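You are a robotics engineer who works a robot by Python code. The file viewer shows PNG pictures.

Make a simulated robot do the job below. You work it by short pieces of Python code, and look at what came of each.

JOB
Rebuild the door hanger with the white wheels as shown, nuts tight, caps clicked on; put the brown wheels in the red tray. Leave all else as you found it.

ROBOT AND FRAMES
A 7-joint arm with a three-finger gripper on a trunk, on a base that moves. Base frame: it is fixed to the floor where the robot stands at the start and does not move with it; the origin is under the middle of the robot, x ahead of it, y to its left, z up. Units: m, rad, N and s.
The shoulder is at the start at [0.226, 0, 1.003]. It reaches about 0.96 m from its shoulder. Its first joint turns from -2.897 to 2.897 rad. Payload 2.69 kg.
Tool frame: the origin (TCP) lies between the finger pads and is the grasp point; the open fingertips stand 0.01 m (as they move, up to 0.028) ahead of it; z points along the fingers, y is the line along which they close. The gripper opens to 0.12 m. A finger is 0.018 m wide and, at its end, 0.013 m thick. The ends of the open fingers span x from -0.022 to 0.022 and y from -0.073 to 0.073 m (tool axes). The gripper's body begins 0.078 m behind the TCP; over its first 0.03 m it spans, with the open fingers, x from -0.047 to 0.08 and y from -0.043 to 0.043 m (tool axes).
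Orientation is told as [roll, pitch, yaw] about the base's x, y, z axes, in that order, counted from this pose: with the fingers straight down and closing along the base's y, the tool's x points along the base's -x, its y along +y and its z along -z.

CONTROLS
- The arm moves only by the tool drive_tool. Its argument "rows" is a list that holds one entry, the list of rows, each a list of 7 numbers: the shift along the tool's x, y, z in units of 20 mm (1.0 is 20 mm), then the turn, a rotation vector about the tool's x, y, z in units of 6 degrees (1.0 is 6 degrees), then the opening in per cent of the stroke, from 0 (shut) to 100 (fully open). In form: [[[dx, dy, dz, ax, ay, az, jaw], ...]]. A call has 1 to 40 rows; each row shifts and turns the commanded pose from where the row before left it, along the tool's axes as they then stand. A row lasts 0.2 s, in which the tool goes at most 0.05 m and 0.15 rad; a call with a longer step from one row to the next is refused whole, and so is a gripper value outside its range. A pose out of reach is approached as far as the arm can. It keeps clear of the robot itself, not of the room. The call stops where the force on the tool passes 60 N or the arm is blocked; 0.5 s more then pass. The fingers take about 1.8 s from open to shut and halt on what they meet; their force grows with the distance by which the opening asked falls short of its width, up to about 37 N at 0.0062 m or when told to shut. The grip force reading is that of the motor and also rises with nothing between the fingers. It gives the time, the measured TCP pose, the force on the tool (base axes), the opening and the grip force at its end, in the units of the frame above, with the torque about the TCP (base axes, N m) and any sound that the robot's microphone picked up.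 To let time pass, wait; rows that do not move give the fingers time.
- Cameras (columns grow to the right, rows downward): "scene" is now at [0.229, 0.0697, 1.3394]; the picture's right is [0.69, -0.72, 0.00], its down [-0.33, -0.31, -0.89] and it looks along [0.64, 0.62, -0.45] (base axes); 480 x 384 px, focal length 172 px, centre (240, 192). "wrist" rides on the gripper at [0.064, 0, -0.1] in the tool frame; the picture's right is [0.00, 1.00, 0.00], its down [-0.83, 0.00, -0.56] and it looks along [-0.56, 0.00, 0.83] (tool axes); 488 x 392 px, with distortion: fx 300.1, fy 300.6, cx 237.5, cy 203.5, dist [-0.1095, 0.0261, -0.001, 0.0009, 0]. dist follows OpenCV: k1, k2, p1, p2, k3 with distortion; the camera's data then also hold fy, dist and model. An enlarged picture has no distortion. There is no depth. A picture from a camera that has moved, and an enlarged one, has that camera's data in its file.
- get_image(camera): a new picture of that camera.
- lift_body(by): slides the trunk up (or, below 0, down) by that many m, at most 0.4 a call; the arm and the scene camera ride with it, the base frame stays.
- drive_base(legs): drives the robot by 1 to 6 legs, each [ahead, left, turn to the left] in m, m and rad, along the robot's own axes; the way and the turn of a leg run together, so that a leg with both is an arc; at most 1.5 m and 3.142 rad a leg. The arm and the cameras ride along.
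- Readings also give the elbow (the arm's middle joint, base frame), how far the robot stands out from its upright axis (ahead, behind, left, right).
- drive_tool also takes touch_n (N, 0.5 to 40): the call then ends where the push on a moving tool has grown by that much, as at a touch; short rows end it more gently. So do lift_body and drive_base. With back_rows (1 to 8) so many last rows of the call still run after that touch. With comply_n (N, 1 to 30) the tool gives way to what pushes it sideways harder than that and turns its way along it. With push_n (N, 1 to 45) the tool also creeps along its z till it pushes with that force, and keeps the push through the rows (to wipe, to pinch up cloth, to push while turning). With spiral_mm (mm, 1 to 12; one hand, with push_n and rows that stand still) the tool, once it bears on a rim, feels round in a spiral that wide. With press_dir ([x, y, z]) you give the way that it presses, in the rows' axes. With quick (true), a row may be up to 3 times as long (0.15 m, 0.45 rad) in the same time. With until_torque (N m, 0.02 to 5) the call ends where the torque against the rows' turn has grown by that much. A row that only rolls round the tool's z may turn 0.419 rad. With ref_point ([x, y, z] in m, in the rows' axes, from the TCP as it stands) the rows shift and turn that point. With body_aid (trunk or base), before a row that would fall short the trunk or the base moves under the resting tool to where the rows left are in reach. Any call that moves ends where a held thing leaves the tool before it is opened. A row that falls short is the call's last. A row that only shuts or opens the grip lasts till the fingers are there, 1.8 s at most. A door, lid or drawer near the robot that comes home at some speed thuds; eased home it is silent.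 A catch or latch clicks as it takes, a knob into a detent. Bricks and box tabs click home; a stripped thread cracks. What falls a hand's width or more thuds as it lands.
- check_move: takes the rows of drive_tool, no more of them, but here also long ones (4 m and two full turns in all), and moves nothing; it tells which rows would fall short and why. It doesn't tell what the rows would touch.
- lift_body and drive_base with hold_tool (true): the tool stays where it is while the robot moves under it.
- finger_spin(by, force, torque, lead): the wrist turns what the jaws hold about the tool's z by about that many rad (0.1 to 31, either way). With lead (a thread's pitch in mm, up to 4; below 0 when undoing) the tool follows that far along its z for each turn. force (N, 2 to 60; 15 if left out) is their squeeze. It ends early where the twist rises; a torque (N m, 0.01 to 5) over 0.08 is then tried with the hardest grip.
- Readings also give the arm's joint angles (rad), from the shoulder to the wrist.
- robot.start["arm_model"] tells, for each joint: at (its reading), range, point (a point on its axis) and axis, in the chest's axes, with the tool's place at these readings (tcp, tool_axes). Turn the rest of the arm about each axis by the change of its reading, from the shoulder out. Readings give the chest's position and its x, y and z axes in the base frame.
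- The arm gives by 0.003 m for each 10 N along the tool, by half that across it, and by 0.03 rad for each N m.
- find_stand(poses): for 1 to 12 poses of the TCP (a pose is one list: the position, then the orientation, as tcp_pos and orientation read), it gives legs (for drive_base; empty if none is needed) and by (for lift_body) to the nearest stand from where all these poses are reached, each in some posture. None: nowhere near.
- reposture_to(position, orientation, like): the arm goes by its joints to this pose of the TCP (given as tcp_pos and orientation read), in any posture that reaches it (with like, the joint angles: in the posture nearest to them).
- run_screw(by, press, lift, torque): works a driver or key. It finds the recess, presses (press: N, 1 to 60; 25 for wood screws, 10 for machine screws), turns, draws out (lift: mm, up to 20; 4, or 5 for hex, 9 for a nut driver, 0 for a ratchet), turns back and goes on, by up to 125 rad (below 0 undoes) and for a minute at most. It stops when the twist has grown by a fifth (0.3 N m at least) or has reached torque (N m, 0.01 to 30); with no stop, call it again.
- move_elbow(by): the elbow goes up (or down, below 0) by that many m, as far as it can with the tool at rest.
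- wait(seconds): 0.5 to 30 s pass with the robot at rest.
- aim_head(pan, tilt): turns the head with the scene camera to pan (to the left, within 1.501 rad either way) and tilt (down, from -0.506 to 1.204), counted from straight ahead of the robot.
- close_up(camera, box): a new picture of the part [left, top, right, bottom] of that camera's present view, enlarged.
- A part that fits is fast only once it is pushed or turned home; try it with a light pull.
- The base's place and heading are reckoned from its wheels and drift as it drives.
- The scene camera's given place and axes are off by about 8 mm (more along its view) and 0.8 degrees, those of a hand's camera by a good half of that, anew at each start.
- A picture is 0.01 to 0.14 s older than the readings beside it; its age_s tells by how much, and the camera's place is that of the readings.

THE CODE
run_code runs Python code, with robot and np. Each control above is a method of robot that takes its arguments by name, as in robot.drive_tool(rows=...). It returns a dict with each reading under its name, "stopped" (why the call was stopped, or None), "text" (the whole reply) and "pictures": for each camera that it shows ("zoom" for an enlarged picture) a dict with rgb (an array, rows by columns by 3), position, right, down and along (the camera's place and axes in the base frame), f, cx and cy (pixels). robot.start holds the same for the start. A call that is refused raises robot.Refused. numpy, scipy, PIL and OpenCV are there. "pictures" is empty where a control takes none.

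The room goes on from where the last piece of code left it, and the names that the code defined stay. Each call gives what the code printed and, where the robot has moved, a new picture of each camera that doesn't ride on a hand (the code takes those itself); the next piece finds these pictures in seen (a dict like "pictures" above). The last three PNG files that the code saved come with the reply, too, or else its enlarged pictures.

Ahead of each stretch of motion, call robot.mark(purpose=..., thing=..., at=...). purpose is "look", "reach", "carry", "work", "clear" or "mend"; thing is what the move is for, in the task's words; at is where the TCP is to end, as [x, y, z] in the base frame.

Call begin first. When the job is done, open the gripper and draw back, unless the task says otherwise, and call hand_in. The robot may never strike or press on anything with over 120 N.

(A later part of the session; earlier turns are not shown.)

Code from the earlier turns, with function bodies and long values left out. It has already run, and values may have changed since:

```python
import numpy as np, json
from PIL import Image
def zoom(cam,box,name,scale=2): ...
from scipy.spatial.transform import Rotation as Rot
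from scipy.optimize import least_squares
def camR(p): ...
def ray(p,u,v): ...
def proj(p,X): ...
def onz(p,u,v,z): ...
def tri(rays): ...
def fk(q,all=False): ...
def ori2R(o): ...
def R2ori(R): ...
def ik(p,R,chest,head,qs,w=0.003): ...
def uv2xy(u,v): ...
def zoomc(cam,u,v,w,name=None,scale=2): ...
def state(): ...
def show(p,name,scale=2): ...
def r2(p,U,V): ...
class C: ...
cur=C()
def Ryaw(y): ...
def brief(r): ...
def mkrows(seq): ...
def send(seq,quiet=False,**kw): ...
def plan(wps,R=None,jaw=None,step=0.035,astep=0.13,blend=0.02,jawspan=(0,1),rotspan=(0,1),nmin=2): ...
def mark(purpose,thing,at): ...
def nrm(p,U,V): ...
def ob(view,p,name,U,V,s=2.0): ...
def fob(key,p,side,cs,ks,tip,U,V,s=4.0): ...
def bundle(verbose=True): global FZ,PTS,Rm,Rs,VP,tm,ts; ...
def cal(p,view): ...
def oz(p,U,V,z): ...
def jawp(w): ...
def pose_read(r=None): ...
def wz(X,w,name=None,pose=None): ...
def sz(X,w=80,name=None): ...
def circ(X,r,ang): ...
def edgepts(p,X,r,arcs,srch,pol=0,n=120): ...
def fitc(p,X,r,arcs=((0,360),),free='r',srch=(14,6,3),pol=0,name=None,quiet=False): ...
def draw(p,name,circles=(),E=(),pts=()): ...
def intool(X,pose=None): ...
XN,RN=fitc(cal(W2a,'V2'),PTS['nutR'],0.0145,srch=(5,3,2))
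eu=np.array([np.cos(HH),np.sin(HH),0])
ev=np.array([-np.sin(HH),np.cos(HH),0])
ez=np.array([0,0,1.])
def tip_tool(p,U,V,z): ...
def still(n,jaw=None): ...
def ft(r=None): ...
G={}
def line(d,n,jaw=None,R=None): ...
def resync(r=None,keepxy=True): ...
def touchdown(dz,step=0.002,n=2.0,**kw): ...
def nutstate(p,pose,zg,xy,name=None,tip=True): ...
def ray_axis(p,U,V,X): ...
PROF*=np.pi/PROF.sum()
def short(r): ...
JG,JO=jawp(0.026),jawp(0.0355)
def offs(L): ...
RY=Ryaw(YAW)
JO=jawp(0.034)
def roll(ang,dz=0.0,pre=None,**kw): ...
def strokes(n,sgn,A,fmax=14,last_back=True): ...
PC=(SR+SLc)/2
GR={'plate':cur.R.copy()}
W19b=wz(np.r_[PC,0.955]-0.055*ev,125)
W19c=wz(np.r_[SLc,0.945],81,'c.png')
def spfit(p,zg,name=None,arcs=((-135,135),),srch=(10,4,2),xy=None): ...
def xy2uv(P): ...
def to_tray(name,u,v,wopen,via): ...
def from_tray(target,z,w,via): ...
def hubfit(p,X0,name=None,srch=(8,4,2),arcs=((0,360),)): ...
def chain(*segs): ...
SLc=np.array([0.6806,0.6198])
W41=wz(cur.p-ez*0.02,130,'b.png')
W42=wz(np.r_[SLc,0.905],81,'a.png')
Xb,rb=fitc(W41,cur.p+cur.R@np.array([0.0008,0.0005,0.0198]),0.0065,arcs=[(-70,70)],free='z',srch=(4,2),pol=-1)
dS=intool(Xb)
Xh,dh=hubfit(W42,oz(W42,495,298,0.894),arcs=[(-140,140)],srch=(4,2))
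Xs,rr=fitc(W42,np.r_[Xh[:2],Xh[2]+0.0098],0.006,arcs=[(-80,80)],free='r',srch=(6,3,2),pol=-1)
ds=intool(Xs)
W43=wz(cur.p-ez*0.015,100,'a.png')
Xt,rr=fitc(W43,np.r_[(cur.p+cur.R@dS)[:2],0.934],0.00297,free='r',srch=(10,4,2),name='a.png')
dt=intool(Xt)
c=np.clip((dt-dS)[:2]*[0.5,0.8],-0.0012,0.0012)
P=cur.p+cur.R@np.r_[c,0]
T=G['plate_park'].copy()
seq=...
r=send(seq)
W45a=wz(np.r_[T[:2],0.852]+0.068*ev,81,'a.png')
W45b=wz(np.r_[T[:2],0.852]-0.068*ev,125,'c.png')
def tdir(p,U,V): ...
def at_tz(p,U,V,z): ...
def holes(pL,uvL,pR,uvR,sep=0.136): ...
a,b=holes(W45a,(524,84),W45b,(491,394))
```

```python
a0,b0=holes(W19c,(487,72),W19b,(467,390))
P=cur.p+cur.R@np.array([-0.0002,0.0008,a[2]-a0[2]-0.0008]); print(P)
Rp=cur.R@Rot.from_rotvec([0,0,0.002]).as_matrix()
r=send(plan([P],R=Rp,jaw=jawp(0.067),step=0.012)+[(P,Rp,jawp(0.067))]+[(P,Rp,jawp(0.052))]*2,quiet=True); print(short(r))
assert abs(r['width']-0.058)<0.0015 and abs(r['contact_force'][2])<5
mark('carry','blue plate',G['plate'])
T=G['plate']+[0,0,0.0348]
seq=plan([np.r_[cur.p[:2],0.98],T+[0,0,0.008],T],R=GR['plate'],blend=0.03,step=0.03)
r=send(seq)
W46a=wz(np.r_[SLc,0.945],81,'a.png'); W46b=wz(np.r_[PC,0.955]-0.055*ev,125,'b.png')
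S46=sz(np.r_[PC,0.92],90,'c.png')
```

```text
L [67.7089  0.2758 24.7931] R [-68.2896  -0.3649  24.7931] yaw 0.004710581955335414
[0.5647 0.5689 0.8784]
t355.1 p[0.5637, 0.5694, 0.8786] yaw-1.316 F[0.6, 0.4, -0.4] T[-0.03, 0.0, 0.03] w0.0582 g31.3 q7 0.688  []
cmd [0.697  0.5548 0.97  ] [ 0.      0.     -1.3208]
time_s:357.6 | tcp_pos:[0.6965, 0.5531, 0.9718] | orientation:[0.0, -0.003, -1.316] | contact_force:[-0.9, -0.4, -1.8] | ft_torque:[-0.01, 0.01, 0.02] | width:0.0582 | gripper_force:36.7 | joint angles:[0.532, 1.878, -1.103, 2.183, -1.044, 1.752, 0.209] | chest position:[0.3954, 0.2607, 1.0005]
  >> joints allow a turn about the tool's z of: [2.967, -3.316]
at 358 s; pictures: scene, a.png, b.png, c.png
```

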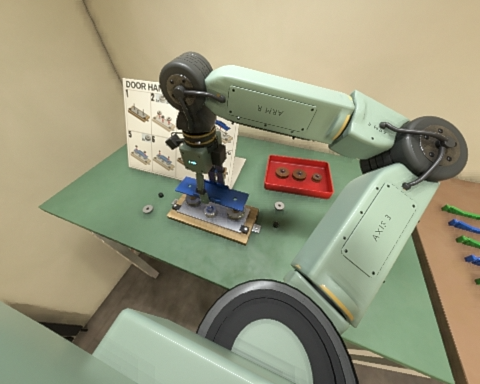

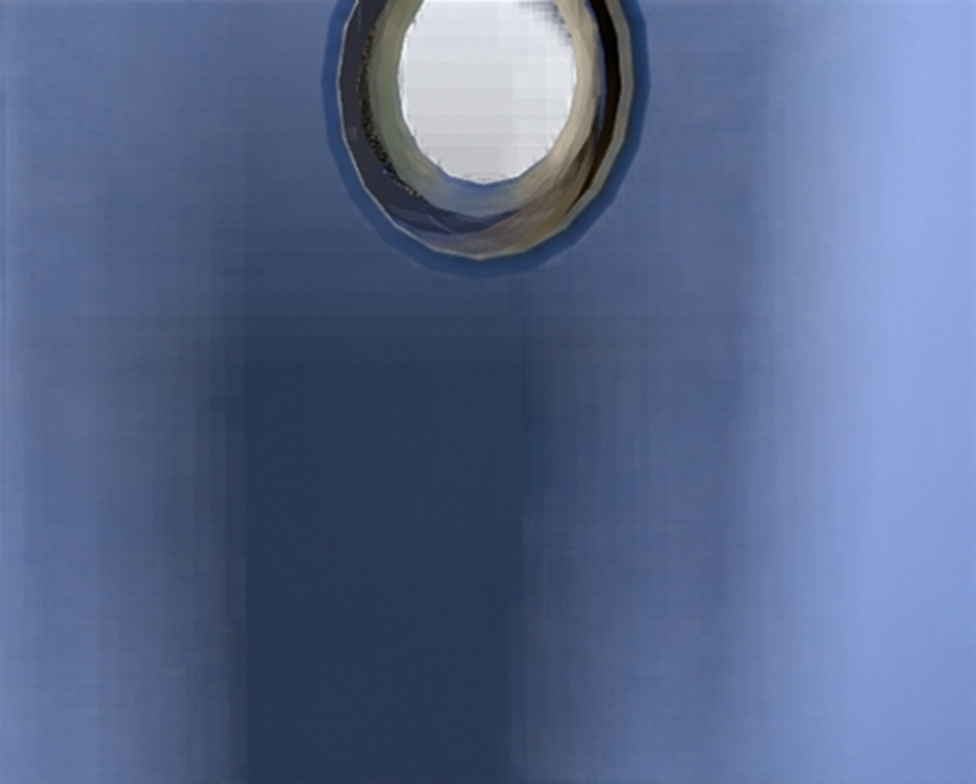

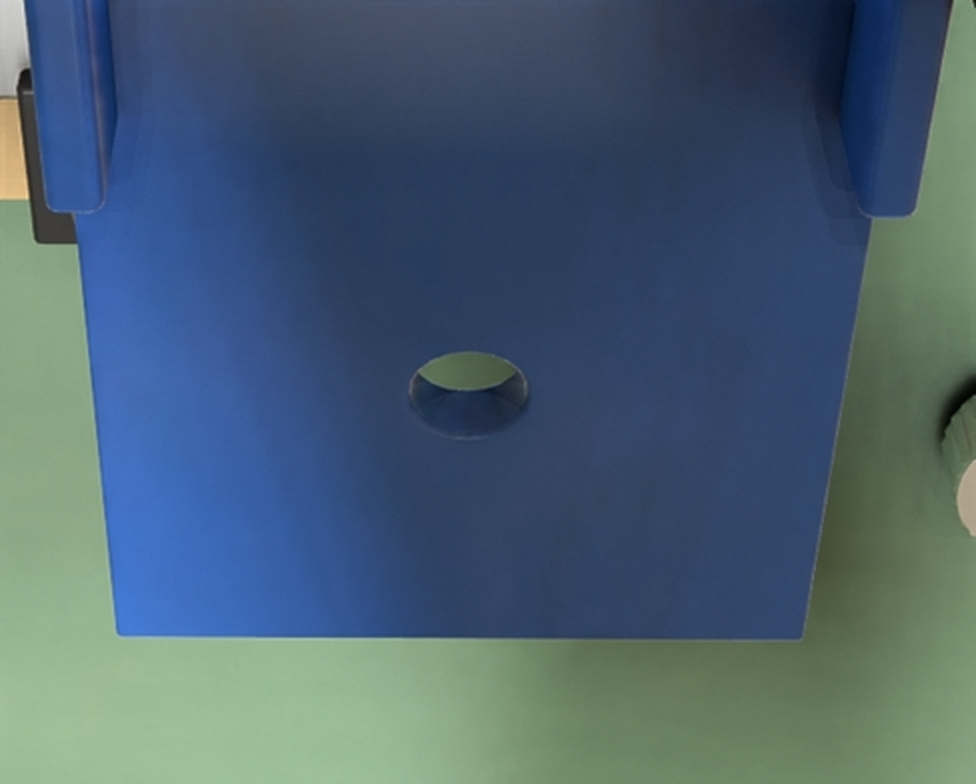

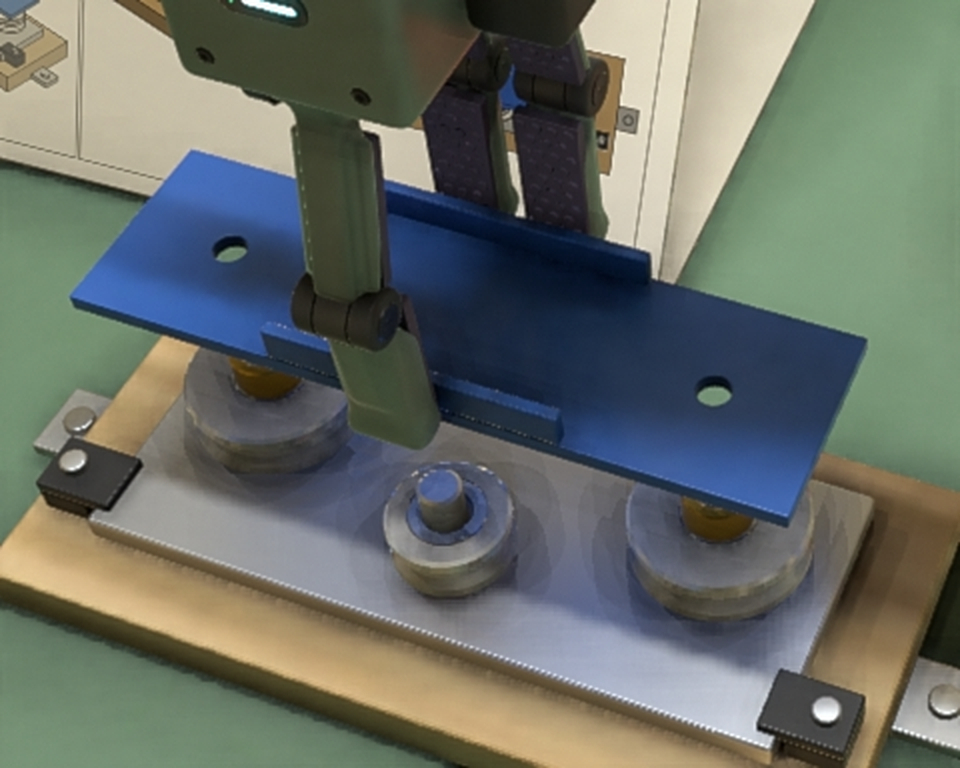

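```python
P=cur.p+cur.R@np.array([0.0003,0.0002,0])
seq=[(P-ez*z,cur.R.copy(),cur.jaw) for z in np.cumsum([0.002,0.003,0.002,0.002,0.002,0.002,0.003,0.004,0.004,0.004,0.003,0.002,0.002,0.002,0.002])]
r=send(seq,touch_n=5)
if r['stopped']: resync(r)
W47=cal(robot.get_image(camera='wrist')['pictures']['wrist'],(cur.p.copy(),cur.R.copy())); show(W47,'a.png')
W47b=wz(np.r_[PC,0.921]-0.055*ev,125,'b.png')
```

```text
cmd [0.6971 0.5551 0.931 ] [ 0.      0.     -1.3208]
time_s:359.8 | tcp_pos:[0.6967, 0.555, 0.9549] | orientation:[0.001, -0.001, -1.314] | contact_force:[0.9, 0.5, -2.0] | ft_torque:[0.01, -0.02, 0.04] | width:0.0582 | gripper_force:35.9 | joint angles:[0.534, 1.861, -1.134, 2.21, -1.075, 1.73, 0.216] | chest position:[0.3955, 0.2607, 1.0004]
  >> joints allow a turn about the tool's z of: [2.967, -3.316]
  >> stopped in row 9: the force on the tool changed by as much as was asked; the commanded pose now lies on the row's line, as far along as the tool got
  STOPPED: stopped in row 9: the force on the tool changed by as much as was asked; the commanded pose now lies on the row's line, as far along as the tool got
at 360 s; pictures: scene, a.png, b.png
```

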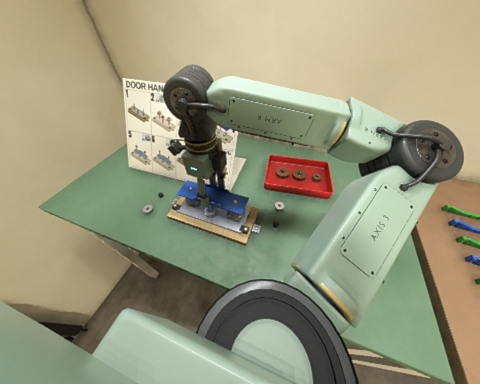

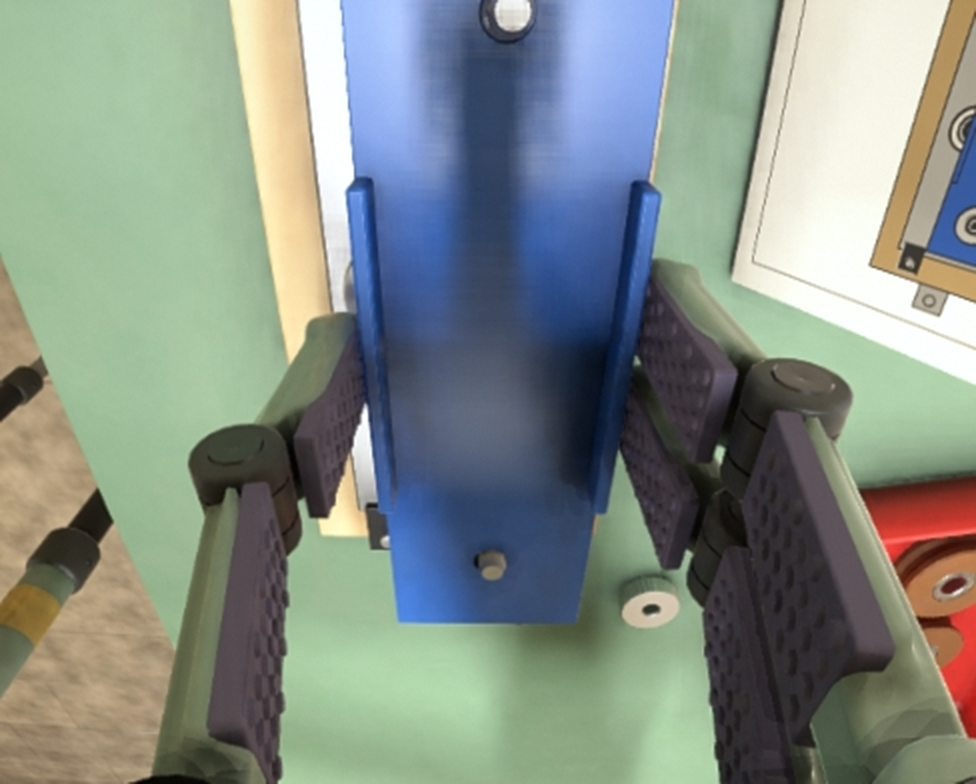

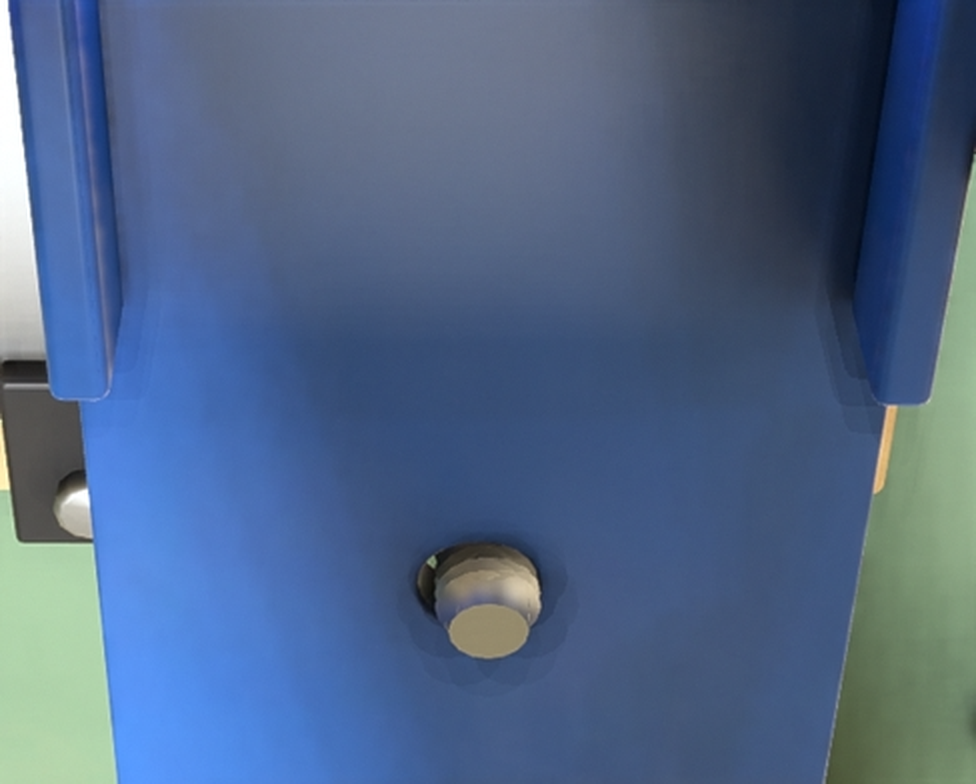

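```python
W47a=wz(np.r_[SLc,0.933],81,'a.png')
zt=cur.p[2]-0.934
print('R tip',at_tz(W47b,488,631,zt)*1000,'R hole',at_tz(W47b,478,585,0.0252)*1000)
Xt,rr=fitc(W47a,cur.p+cur.R@np.array([0.068,0.0007,zt]),0.00297,arcs=[(60,300)],free='r',srch=(12,5,2),pol=-1); print('L tip',intool(Xt)*1000)
a1,b1=holes(W46a,(485,83),W46b,(468,393))
```

```text
R tip [-68.4979   0.3565  20.9   ] R hole [-68.3363  -0.3028  25.2   ]
fit [681.27 620.71 934.  ] dia 5.96 n 80 inl 80 med 0.014
L tip [67.4721  0.8842 20.9   ]
L [67.4456  0.1833 25.6064] R [-68.5534  -0.3322  25.6064] yaw 0.0037906248406048707
at 360 s; pictures: a.png
```

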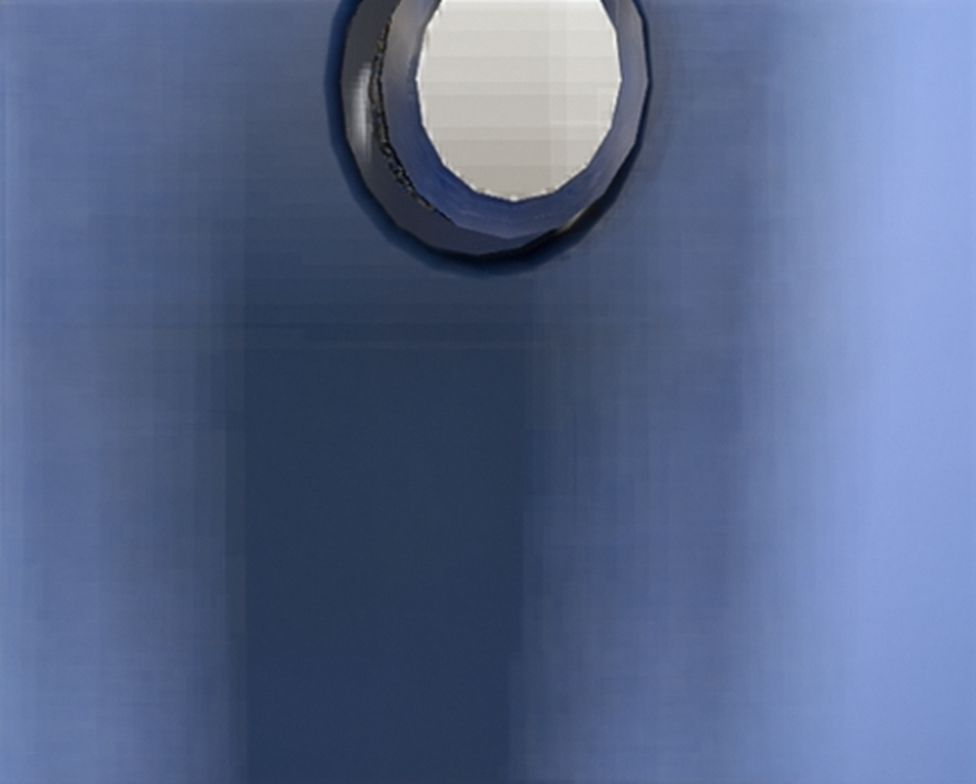

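```python
P=cur.p+cur.R@np.array([0.0,0.0007,0])
seq=[(P-ez*z,cur.R.copy(),cur.jaw) for z in np.cumsum([0.0003,0.0017,0.002,0.003,0.003,0.003,0.002,0.002,0.002,0.002,0.002,0.002])]
r=send(seq,touch_n=7)
if r['stopped']: resync(r)
W47b=wz(np.r_[PC,0.921]-0.055*ev,125,'b.png')
S47=sz(np.r_[PC,0.92],90,'c.png')
```

```text
cmd [0.6978 0.5553 0.9299] [ 0.      0.     -1.3208]
time_s:362.7 | tcp_pos:[0.6975, 0.5557, 0.9364] | orientation:[0.002, -0.003, -1.316] | contact_force:[-0.7, 0.4, 1.3] | ft_torque:[0.06, 0.01, -0.02] | width:0.0582 | gripper_force:36.0 | joint angles:[0.538, 1.84, -1.173, 2.236, -1.112, 1.702, 0.222] | chest position:[0.3954, 0.2607, 1.0004]
  >> joints allow a turn about the tool's z of: [2.967, -3.316]
  >> stopped in row 12: the force on the tool changed by as much as was asked; the commanded pose now lies on the row's line, as far along as the tool got
  STOPPED: stopped in row 12: the force on the tool changed by as much as was asked; the commanded pose now lies on the row's line, as far along as the tool got
at 363 s; pictures: scene, b.png, c.png
```

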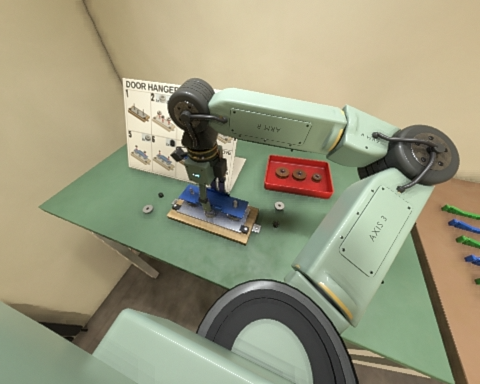

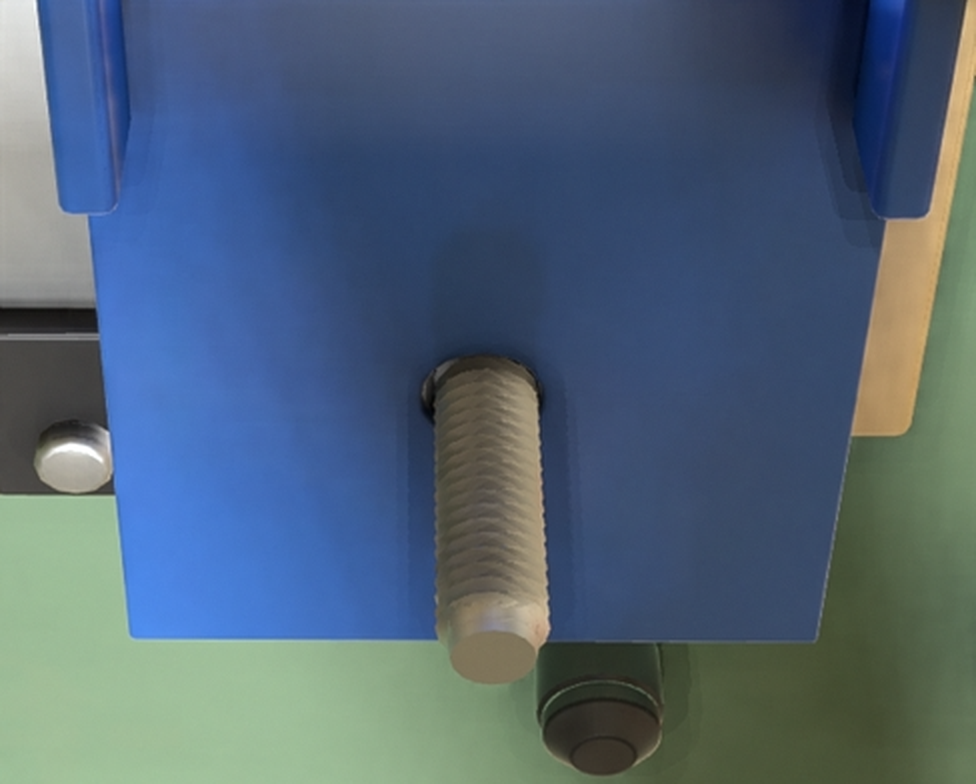

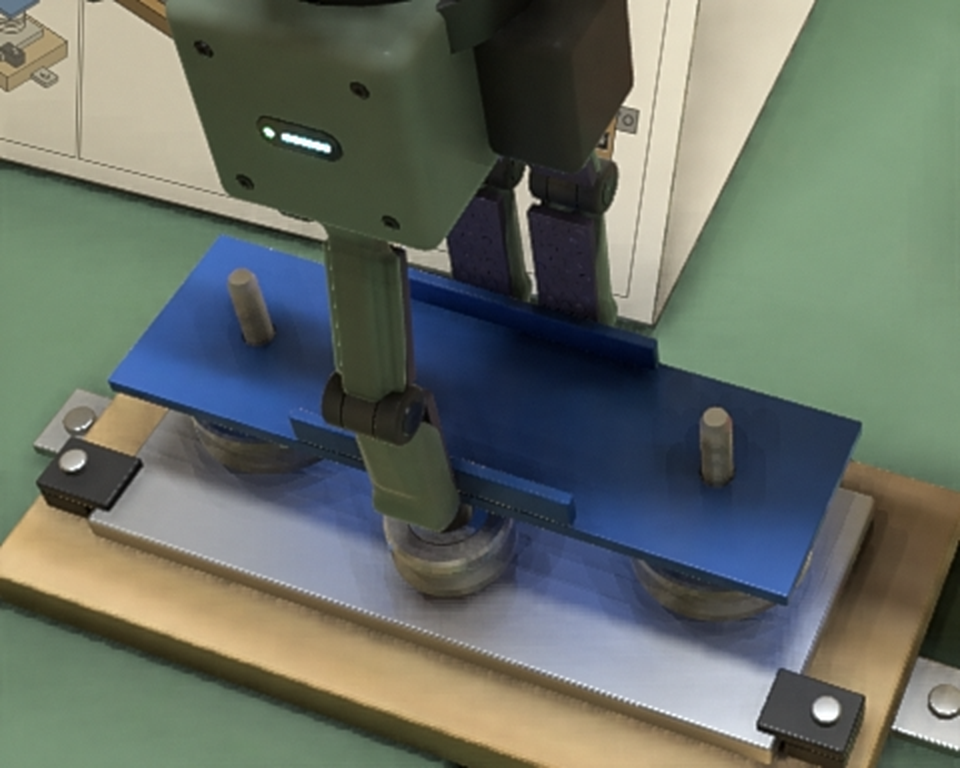

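```python
mark('clear','blue plate',np.r_[PC,0.97])
r=send(still(1,jawp(0.068)),quiet=True)
T=G['nutR_park']+0.0006*ev-0.0002*eu; T[2]=0.8795
mark('reach','right nut',T)
seq=plan([np.r_[cur.p[:2],0.982],np.r_[uv2xy(0.86,0.21),0.98],np.r_[T[:2],0.96],T],R=RY,jaw=jawp(0.042),jawspan=(0.2,0.7),blend=0.025,step=0.035)
r=send(seq)
W48=wz(cur.p-ez*0.02,150)
def nutfit(p,name=None,z=0.0195,srch=(20,8,3,2)):
    X,_=fitc(p,cur.p+cur.R@np.array([0,0.0005,z]),RN,arcs=[(60,300)],free='z',srch=srch,pol=-1,name=name); d=intool(X); print('nut',d*1000); return X,d
X,d=nutfit(W48,'a.png')
```

```text
cmd [0.8234 0.4    0.8795] [ 0.      0.     -1.3188]
time_s:367.0 | tcp_pos:[0.8216, 0.4006, 0.8798] | orientation:[0.001, 0.002, -1.314] | contact_force:[0.3, -0.3, 0.9] | ft_torque:[0.01, -0.03, 0.03] | width:0.0422 | gripper_force:0.1 | joint angles:[1.101, 1.744, -1.299, 2.272, -1.264, 1.66, -0.354] | chest position:[0.3954, 0.2607, 1.0002]
  >> joints allow a turn about the tool's z of: [3.491, -2.618]
fit [825.81 399.46 860.59] dia 28.98 n 80 inl 80 med 0.006
nut [-1.1471  2.154  18.9114]
at 367 s; pictures: scene, a.png
```

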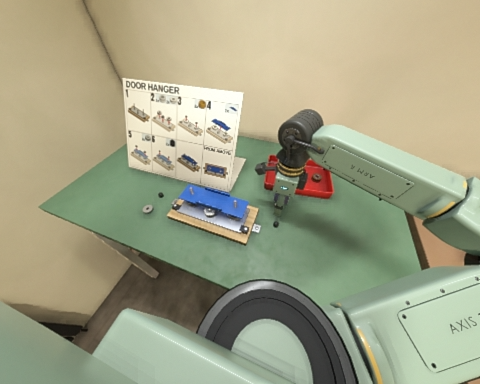

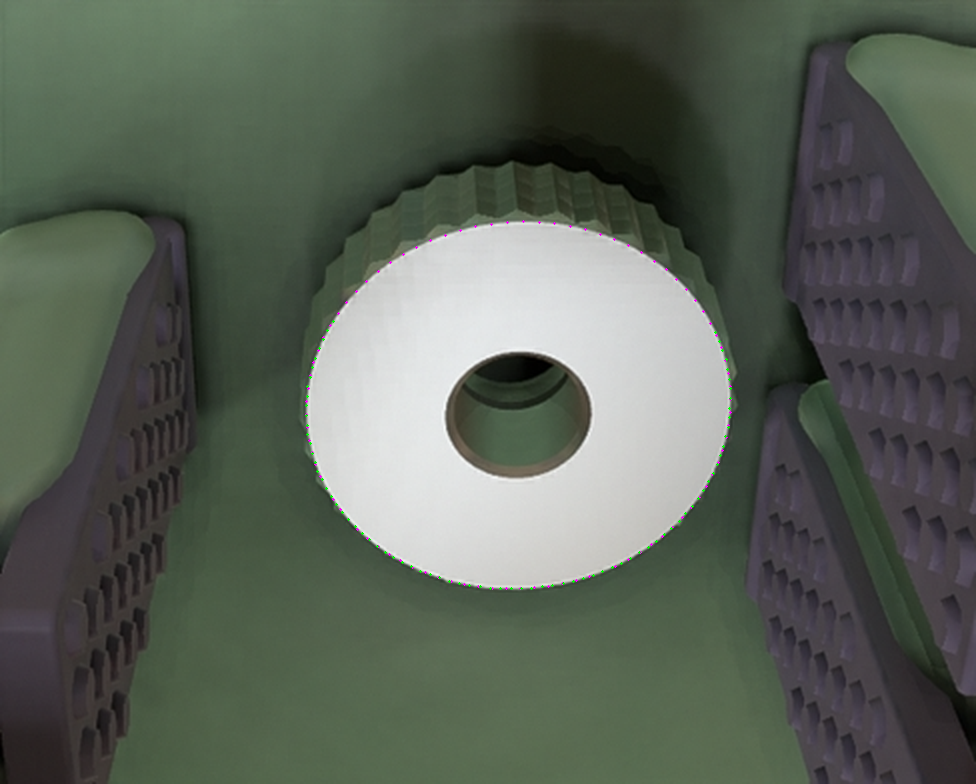

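```python
P=cur.p+cur.R@np.array([-0.0011,0.0016,0.0])
r=send([(P,RY,jawp(0.039)),(P,RY,jawp(0.035)),(P,RY,jawp(0.025))],quiet=True); print(short(r))
assert abs(r['width']-0.029)<0.0012
SRc=np.array([0.7150,0.4880])
mark('carry','right nut',np.r_[SRc,0.947])
Hv=np.r_[SRc,0.973]-0.024*ev
seq=plan([np.r_[cur.p[:2],0.973],Hv],blend=0.035,step=0.033)
r=send(seq)
W49=wz(cur.p-ez*0.02,150); X,dN=nutfit(W49,'b.png',srch=(10,4,2))
W50=wz(np.r_[SRc,0.925],81,'a.png')
```

```text
t368.2 p[0.8228, 0.3985, 0.879] yaw-1.314 F[-0.6, -0.1, 1.1] T[-0.01, 0.0, 0.01] w0.0294 g17.6 q7 -0.361  []
cmd [0.721  0.4648 0.973 ] [ 0.      0.     -1.3188]
time_s:370.3 | tcp_pos:[0.7192, 0.4643, 0.973] | orientation:[0.001, 0.002, -1.314] | contact_force:[0.2, -0.1, -0.7] | ft_torque:[-0.02, 0.0, 0.0] | width:0.0294 | gripper_force:18.0 | joint angles:[0.935, 1.972, -1.038, 2.311, -0.922, 1.651, -0.051] | chest position:[0.3954, 0.2605, 1.0002]
  >> joints allow a turn about the tool's z of: [3.142, -3.142]
fit [721.2  465.61 954.55] dia 28.98 n 72 inl 59 med 0.057
nut [ 0.7732  0.4247 18.4549]
at 370 s; pictures: scene, b.png, a.png
```

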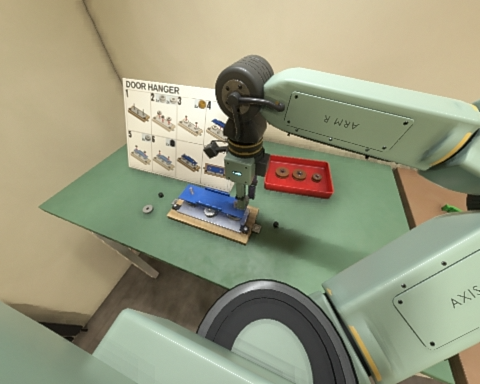

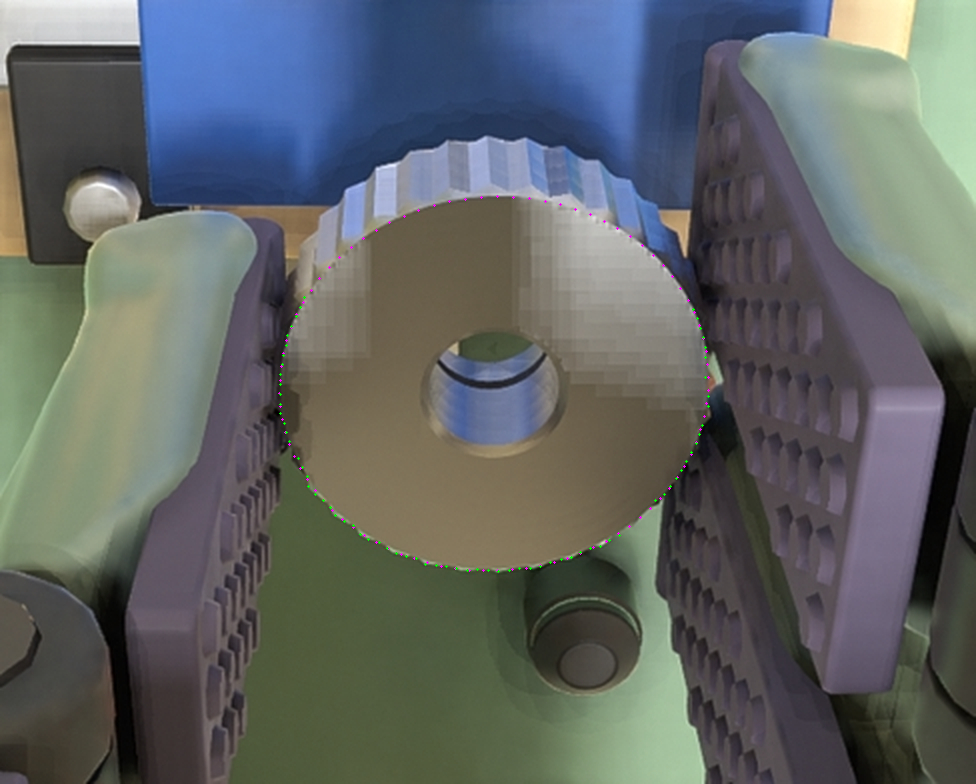

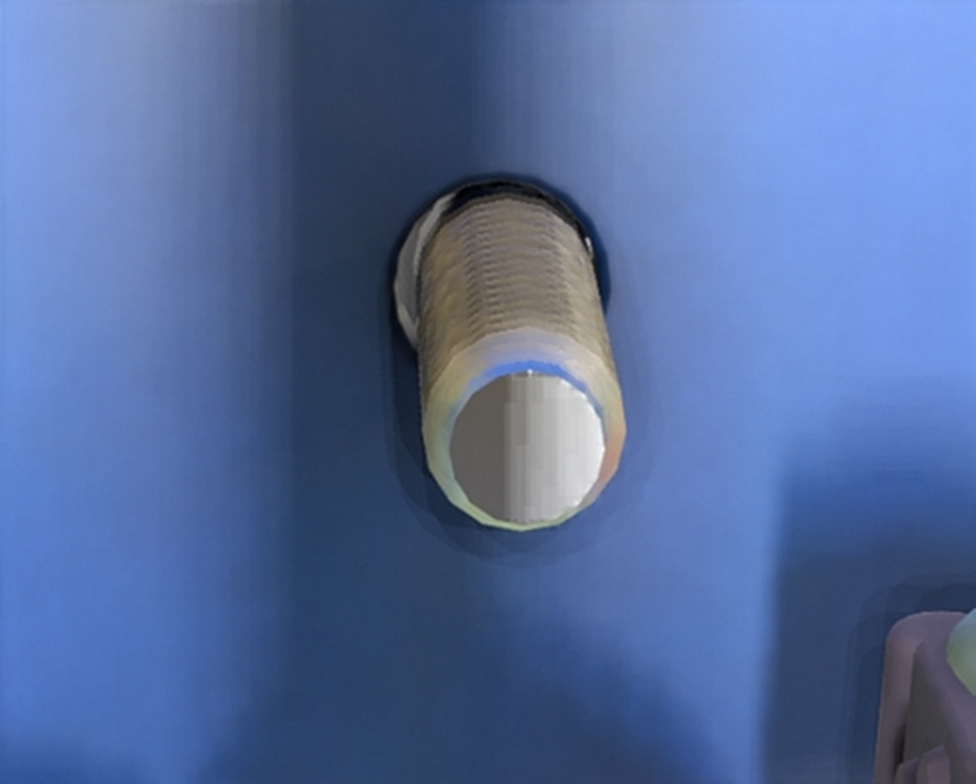

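```python
Xt,rr=fitc(W50,oz(W50,527,448,0.934),0.00297,free='r',srch=(3,2)); dt=intool(Xt); print('tip',dt*1000)
dN=np.array([0.0006,0.00043,0.0188])
P=cur.p+cur.R@np.r_[dt[:2]-dN[:2],0]+0.0002*eu
r=send(plan([np.r_[P[:2],0.969]],step=0.012),quiet=True); print(short(r))
P=cur.p.copy()
seq=[(P-ez*z,RY,cur.jaw) for z in np.cumsum([0.002,0.002,0.002,0.002,0.003,0.003,0.003,0.002,0.0015,0.0015,0.0015,0.0015,0.0015])]
r=send(seq,touch_n=4)
if r['stopped']: resync(r)
W51=wz(cur.p-ez*0.017,100,'a.png')
```

```text
fit [716.09 488.97 934.  ] dia 5.92 n 107 inl 107 med 0.018
tip [24.6703  1.2953 39.    ]
t371.3 p[0.7156, 0.4891, 0.9676] yaw-1.314 F[-0.3, -0.5, -0.3] T[0.01, 0.05, 0.0] w0.0294 g17.4 q7 0.026  []
cmd [0.716  0.4883 0.9425] [ 0.      0.     -1.3188]
time_s:372.6 | tcp_pos:[0.7142, 0.4892, 0.9652] | orientation:[-0.001, 0.002, -1.314] | contact_force:[-0.1, -0.1, 0.3] | ft_torque:[-0.04, 0.0, 0.03] | width:0.0294 | gripper_force:16.9 | joint angles:[0.826, 1.944, -1.075, 2.292, -0.967, 1.662, 0.026] | chest position:[0.3944, 0.2602, 1.0004]
  >> joints allow a turn about the tool's z of: [2.967, -3.142]
  >> stopped in row 4: the force on the tool changed by as much as was asked; the commanded pose now lies on the row's line, as far along as the tool got
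  STOPPED: stopped in row 4: the force on the tool changed by as much as was asked; the commanded pose now lies on the row's line, as far along as the tool got
at 373 s; pictures: scene, a.png
```

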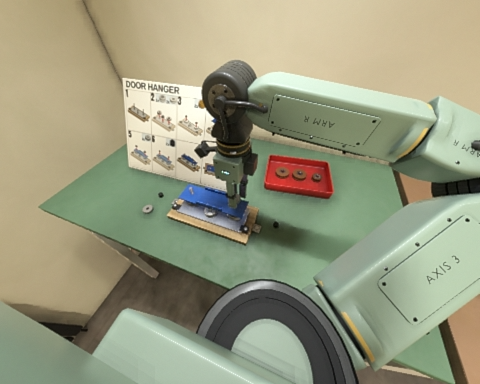

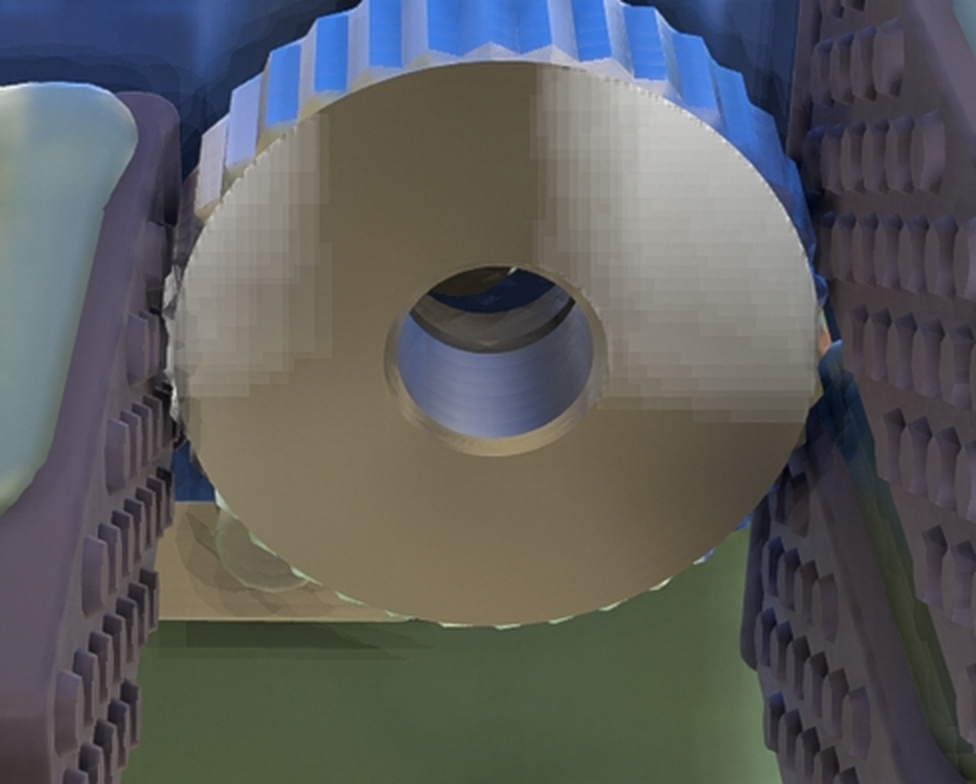

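```python
W52=wz(cur.p+cur.R@np.array([-0.002,0,0.028]),81)
im=Image.fromarray(W52['rgb']); a=np.array(im).astype(float); a=np.clip(255*(a/255)**0.6*1.3,0,255).astype(np.uint8)
Image.fromarray(a).crop((144,116,344,276)).resize((1000,800),Image.LANCZOS).save('a.png')
W53=wz(np.r_[SRc,0.911],130,'b.png')
S53=sz(np.r_[SRc,0.925],40,'c.png')
```

```text
at 373 s; pictures: a.png, b.png, c.png
```

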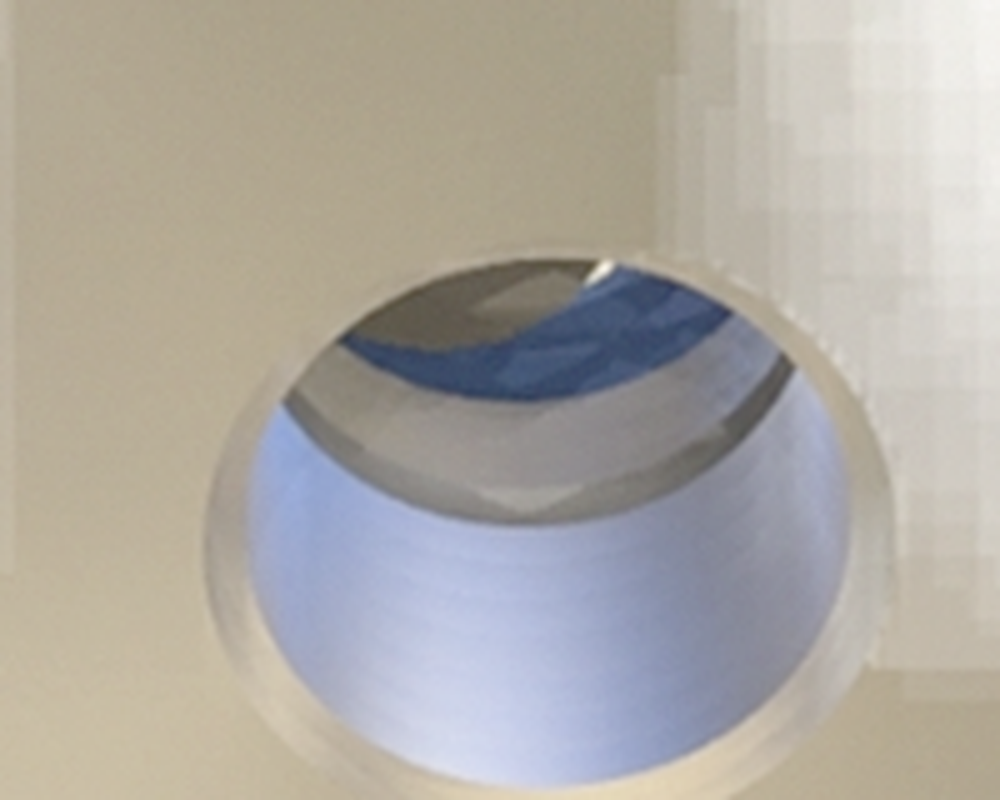

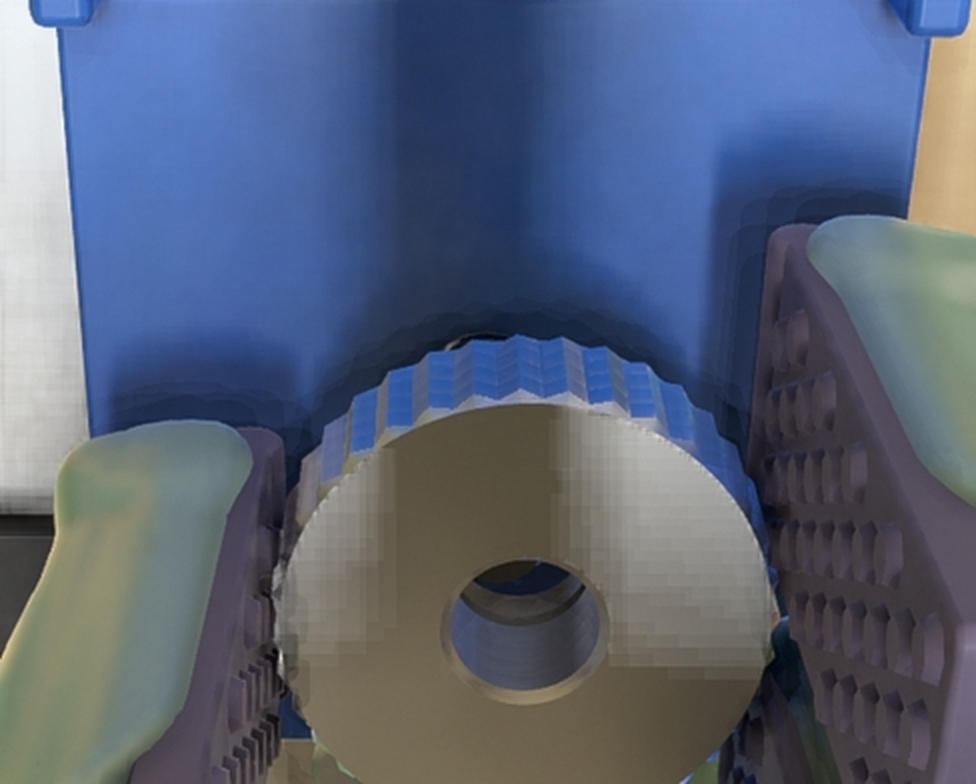

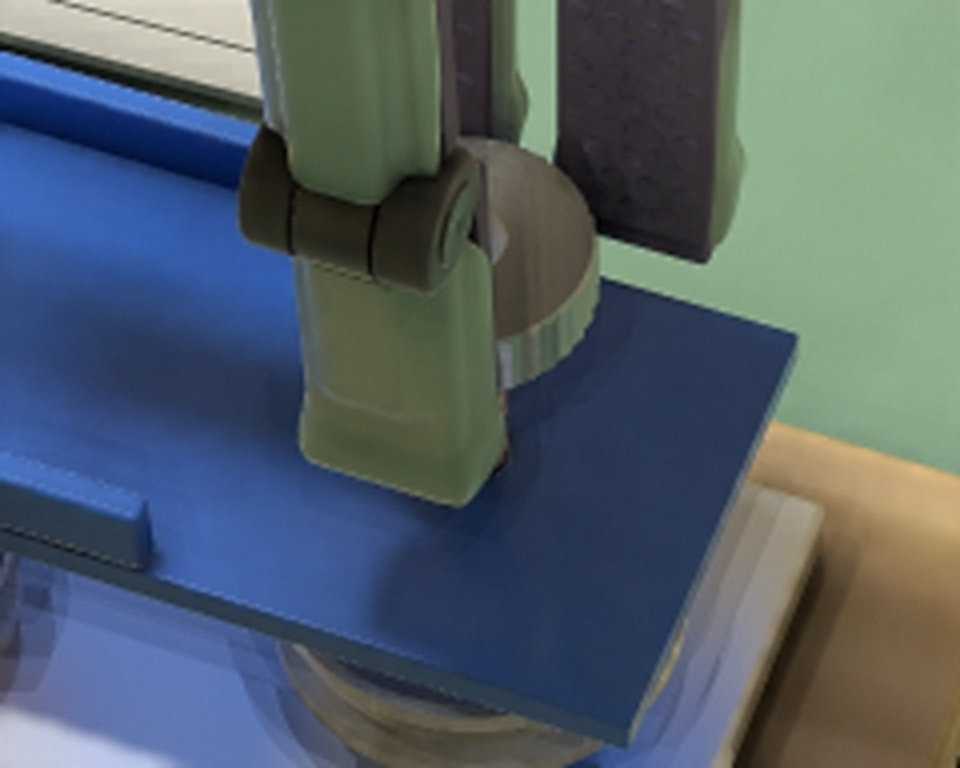

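```python
def cz(x,y): return (2*(144+x/5),2*(116+y/5))
zt=0.0312
pts=np.array([at_tz(W52,*cz(x,y),zt)[:2] for x,y in [(355,338),(400,348),(440,350),(490,341),(540,318),(582,287)]])
s=least_squares(lambda c:np.linalg.norm(pts-c,axis=1)*1000-2.97,[0.001,0]); print('tip centre',s.x*1000,s.fun)
pts2=np.array([at_tz(W52,*cz(x,y),0.0193)[:2] for x,y in [(245,520),(850,520),(545,788),(545,258)]]); print(pts2*1000)
dN=np.array([(pts2[2,0]+pts2[3,0])/2,(pts2[0,1]+pts2[1,1])/2]); c=s.x-dN; print('bore',dN*1000,'shift',c*1000)
assert np.linalg.norm(c)<0.0025
P=cur.p+cur.R@np.r_[c,0]
seq=[((cur.p+P)/2+0.0005*ez,RY,cur.jaw),(P+0.0005*ez,RY,cur.jaw)]
seq+=[(P-ez*z,RY,cur.jaw) for z in np.cumsum([0.001,0.002,0.002,0.003,0.003,0.003,0.002,0.0015,0.0015,0.0015,0.0015,0.0015])]
r=send(seq,touch_n=4)
if r['stopped']: resync(r)
W51=wz(cur.p-ez*0.017,100,'a.png')
```

```text
tip centre [ 0.1575 -0.9364] [ 0.0258 -0.0059 -0.0056 -0.0162 -0.0228  0.0356]
[[ 0.8149 -3.9781]
 [ 0.8668  4.8436]
 [-3.7242  0.5264]
 [ 5.1395  0.2739]]
bore [0.7076 0.4328] shift [-0.5501 -1.3691]
cmd [0.7148 0.4875 0.9417] [ 0.      0.     -1.3188]
time_s:375.5 | tcp_pos:[0.7142, 0.4871, 0.9478] | orientation:[0.002, 0.001, -1.316] | contact_force:[0.3, -0.2, -0.2] | ft_torque:[0.04, -0.04, -0.01] | width:0.0294 | gripper_force:17.5 | joint angles:[0.829, 1.927, -1.11, 2.328, -1.002, 1.632, 0.038] | chest position:[0.3944, 0.2602, 1.0004]
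  >> joints allow a turn about the tool's z of: [2.967, -3.142]
  >> stopped in row 12: the force on the tool changed by as much as was asked; the commanded pose now lies on the row's line, as far along as the tool got
  STOPPED: stopped in row 12: the force on the tool changed by as much as was asked; the commanded pose now lies on the row's line, as far along as the tool got
at 376 s; pictures: scene, a.png
```

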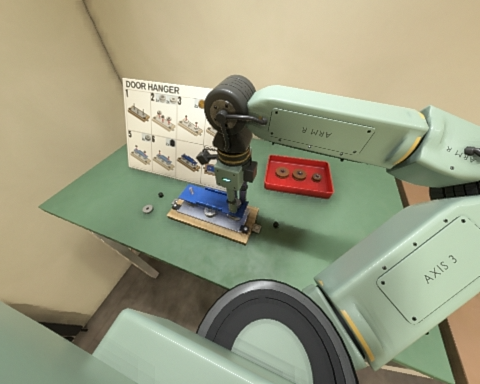

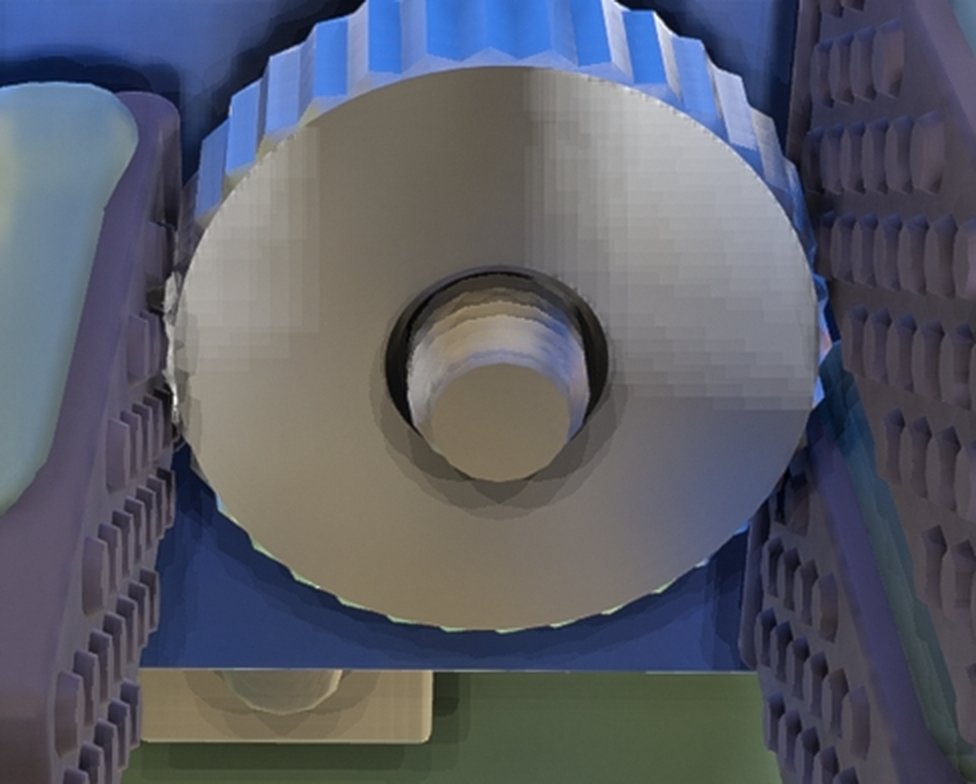

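```python
mark('work','right nut',np.r_[cur.p[:2],0.942])
A=2.8
def first_stroke(dv,press=0.0009):
    dv=np.r_[dv,0]; c0=cur.p+cur.R@dv-press*ez; seq=[(cur.p-press*ez,cur.R.copy(),cur.jaw)]
    for a in np.cumsum([0.12,0.2,0.3,0.35,0.35,0.35,0.35,0.35,0.28,0.15]):
        R=cur.R@Rot.from_rotvec([0,0,a]).as_matrix(); seq.append((c0-R@dv-ez*0.00125*a/2/np.pi,R,cur.jaw))
    r=send(seq,quiet=True,until_torque=0.3); print(short(r)); return r,c0
r,c0=first_stroke([0.0003,0.0003])
assert not r['stopped']
# go back open, bringing the hand's axis onto the stud
def back_onto(c0,dz=0.0):
    p0=cur.p.copy(); P=np.r_[c0[:2],p0[2]+dz]; seq=[(p0,cur.R.copy(),JO)]
    for a in np.cumsum(PROF)/np.pi: seq.append((p0+(P-p0)*a,cur.R@Rot.from_rotvec([0,0,-A*a]).as_matrix(),JO))
    r=send(seq,quiet=True); print(short(r)); return r
r=back_onto(c0)
W54=wz(cur.p-ez*0.017,100,'b.png')
r=roll(A,dz=-0.00125*A/2/np.pi,pre=JG,until_torque=0.3); print(short(r)); assert not r['stopped']
r=roll(-A,pre=JO); print(short(r))
W55=wz(cur.p-ez*0.017,100,'a.png')
```

```text
t378.1 p[0.7134, 0.4895, 0.9456] yaw2.163 F[-1.1, 7.2, -0.2] T[0.08, 0.1, -0.02] w0.0294 g17.7 q7 2.808  []
t381.1 p[0.714, 0.4879, 0.9457] yaw-1.314 F[-0.3, 0.5, 0.0] T[0.03, -0.01, 0.03] w0.0339 g0.1 q7 0.099  []
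t383.9 p[0.7137, 0.4903, 0.9447] yaw2.166 F[-0.2, 5.8, 0.4] T[0.13, 0.0, 0.06] w0.0288 g13.3 q7 2.789  []
t387.0 p[0.7127, 0.4878, 0.9451] yaw-1.31 F[0.0, -0.9, 0.5] T[0.04, -0.05, -0.02] w0.0341 g0.0 q7 0.099  []
at 387 s; pictures: scene, b.png, a.png
```

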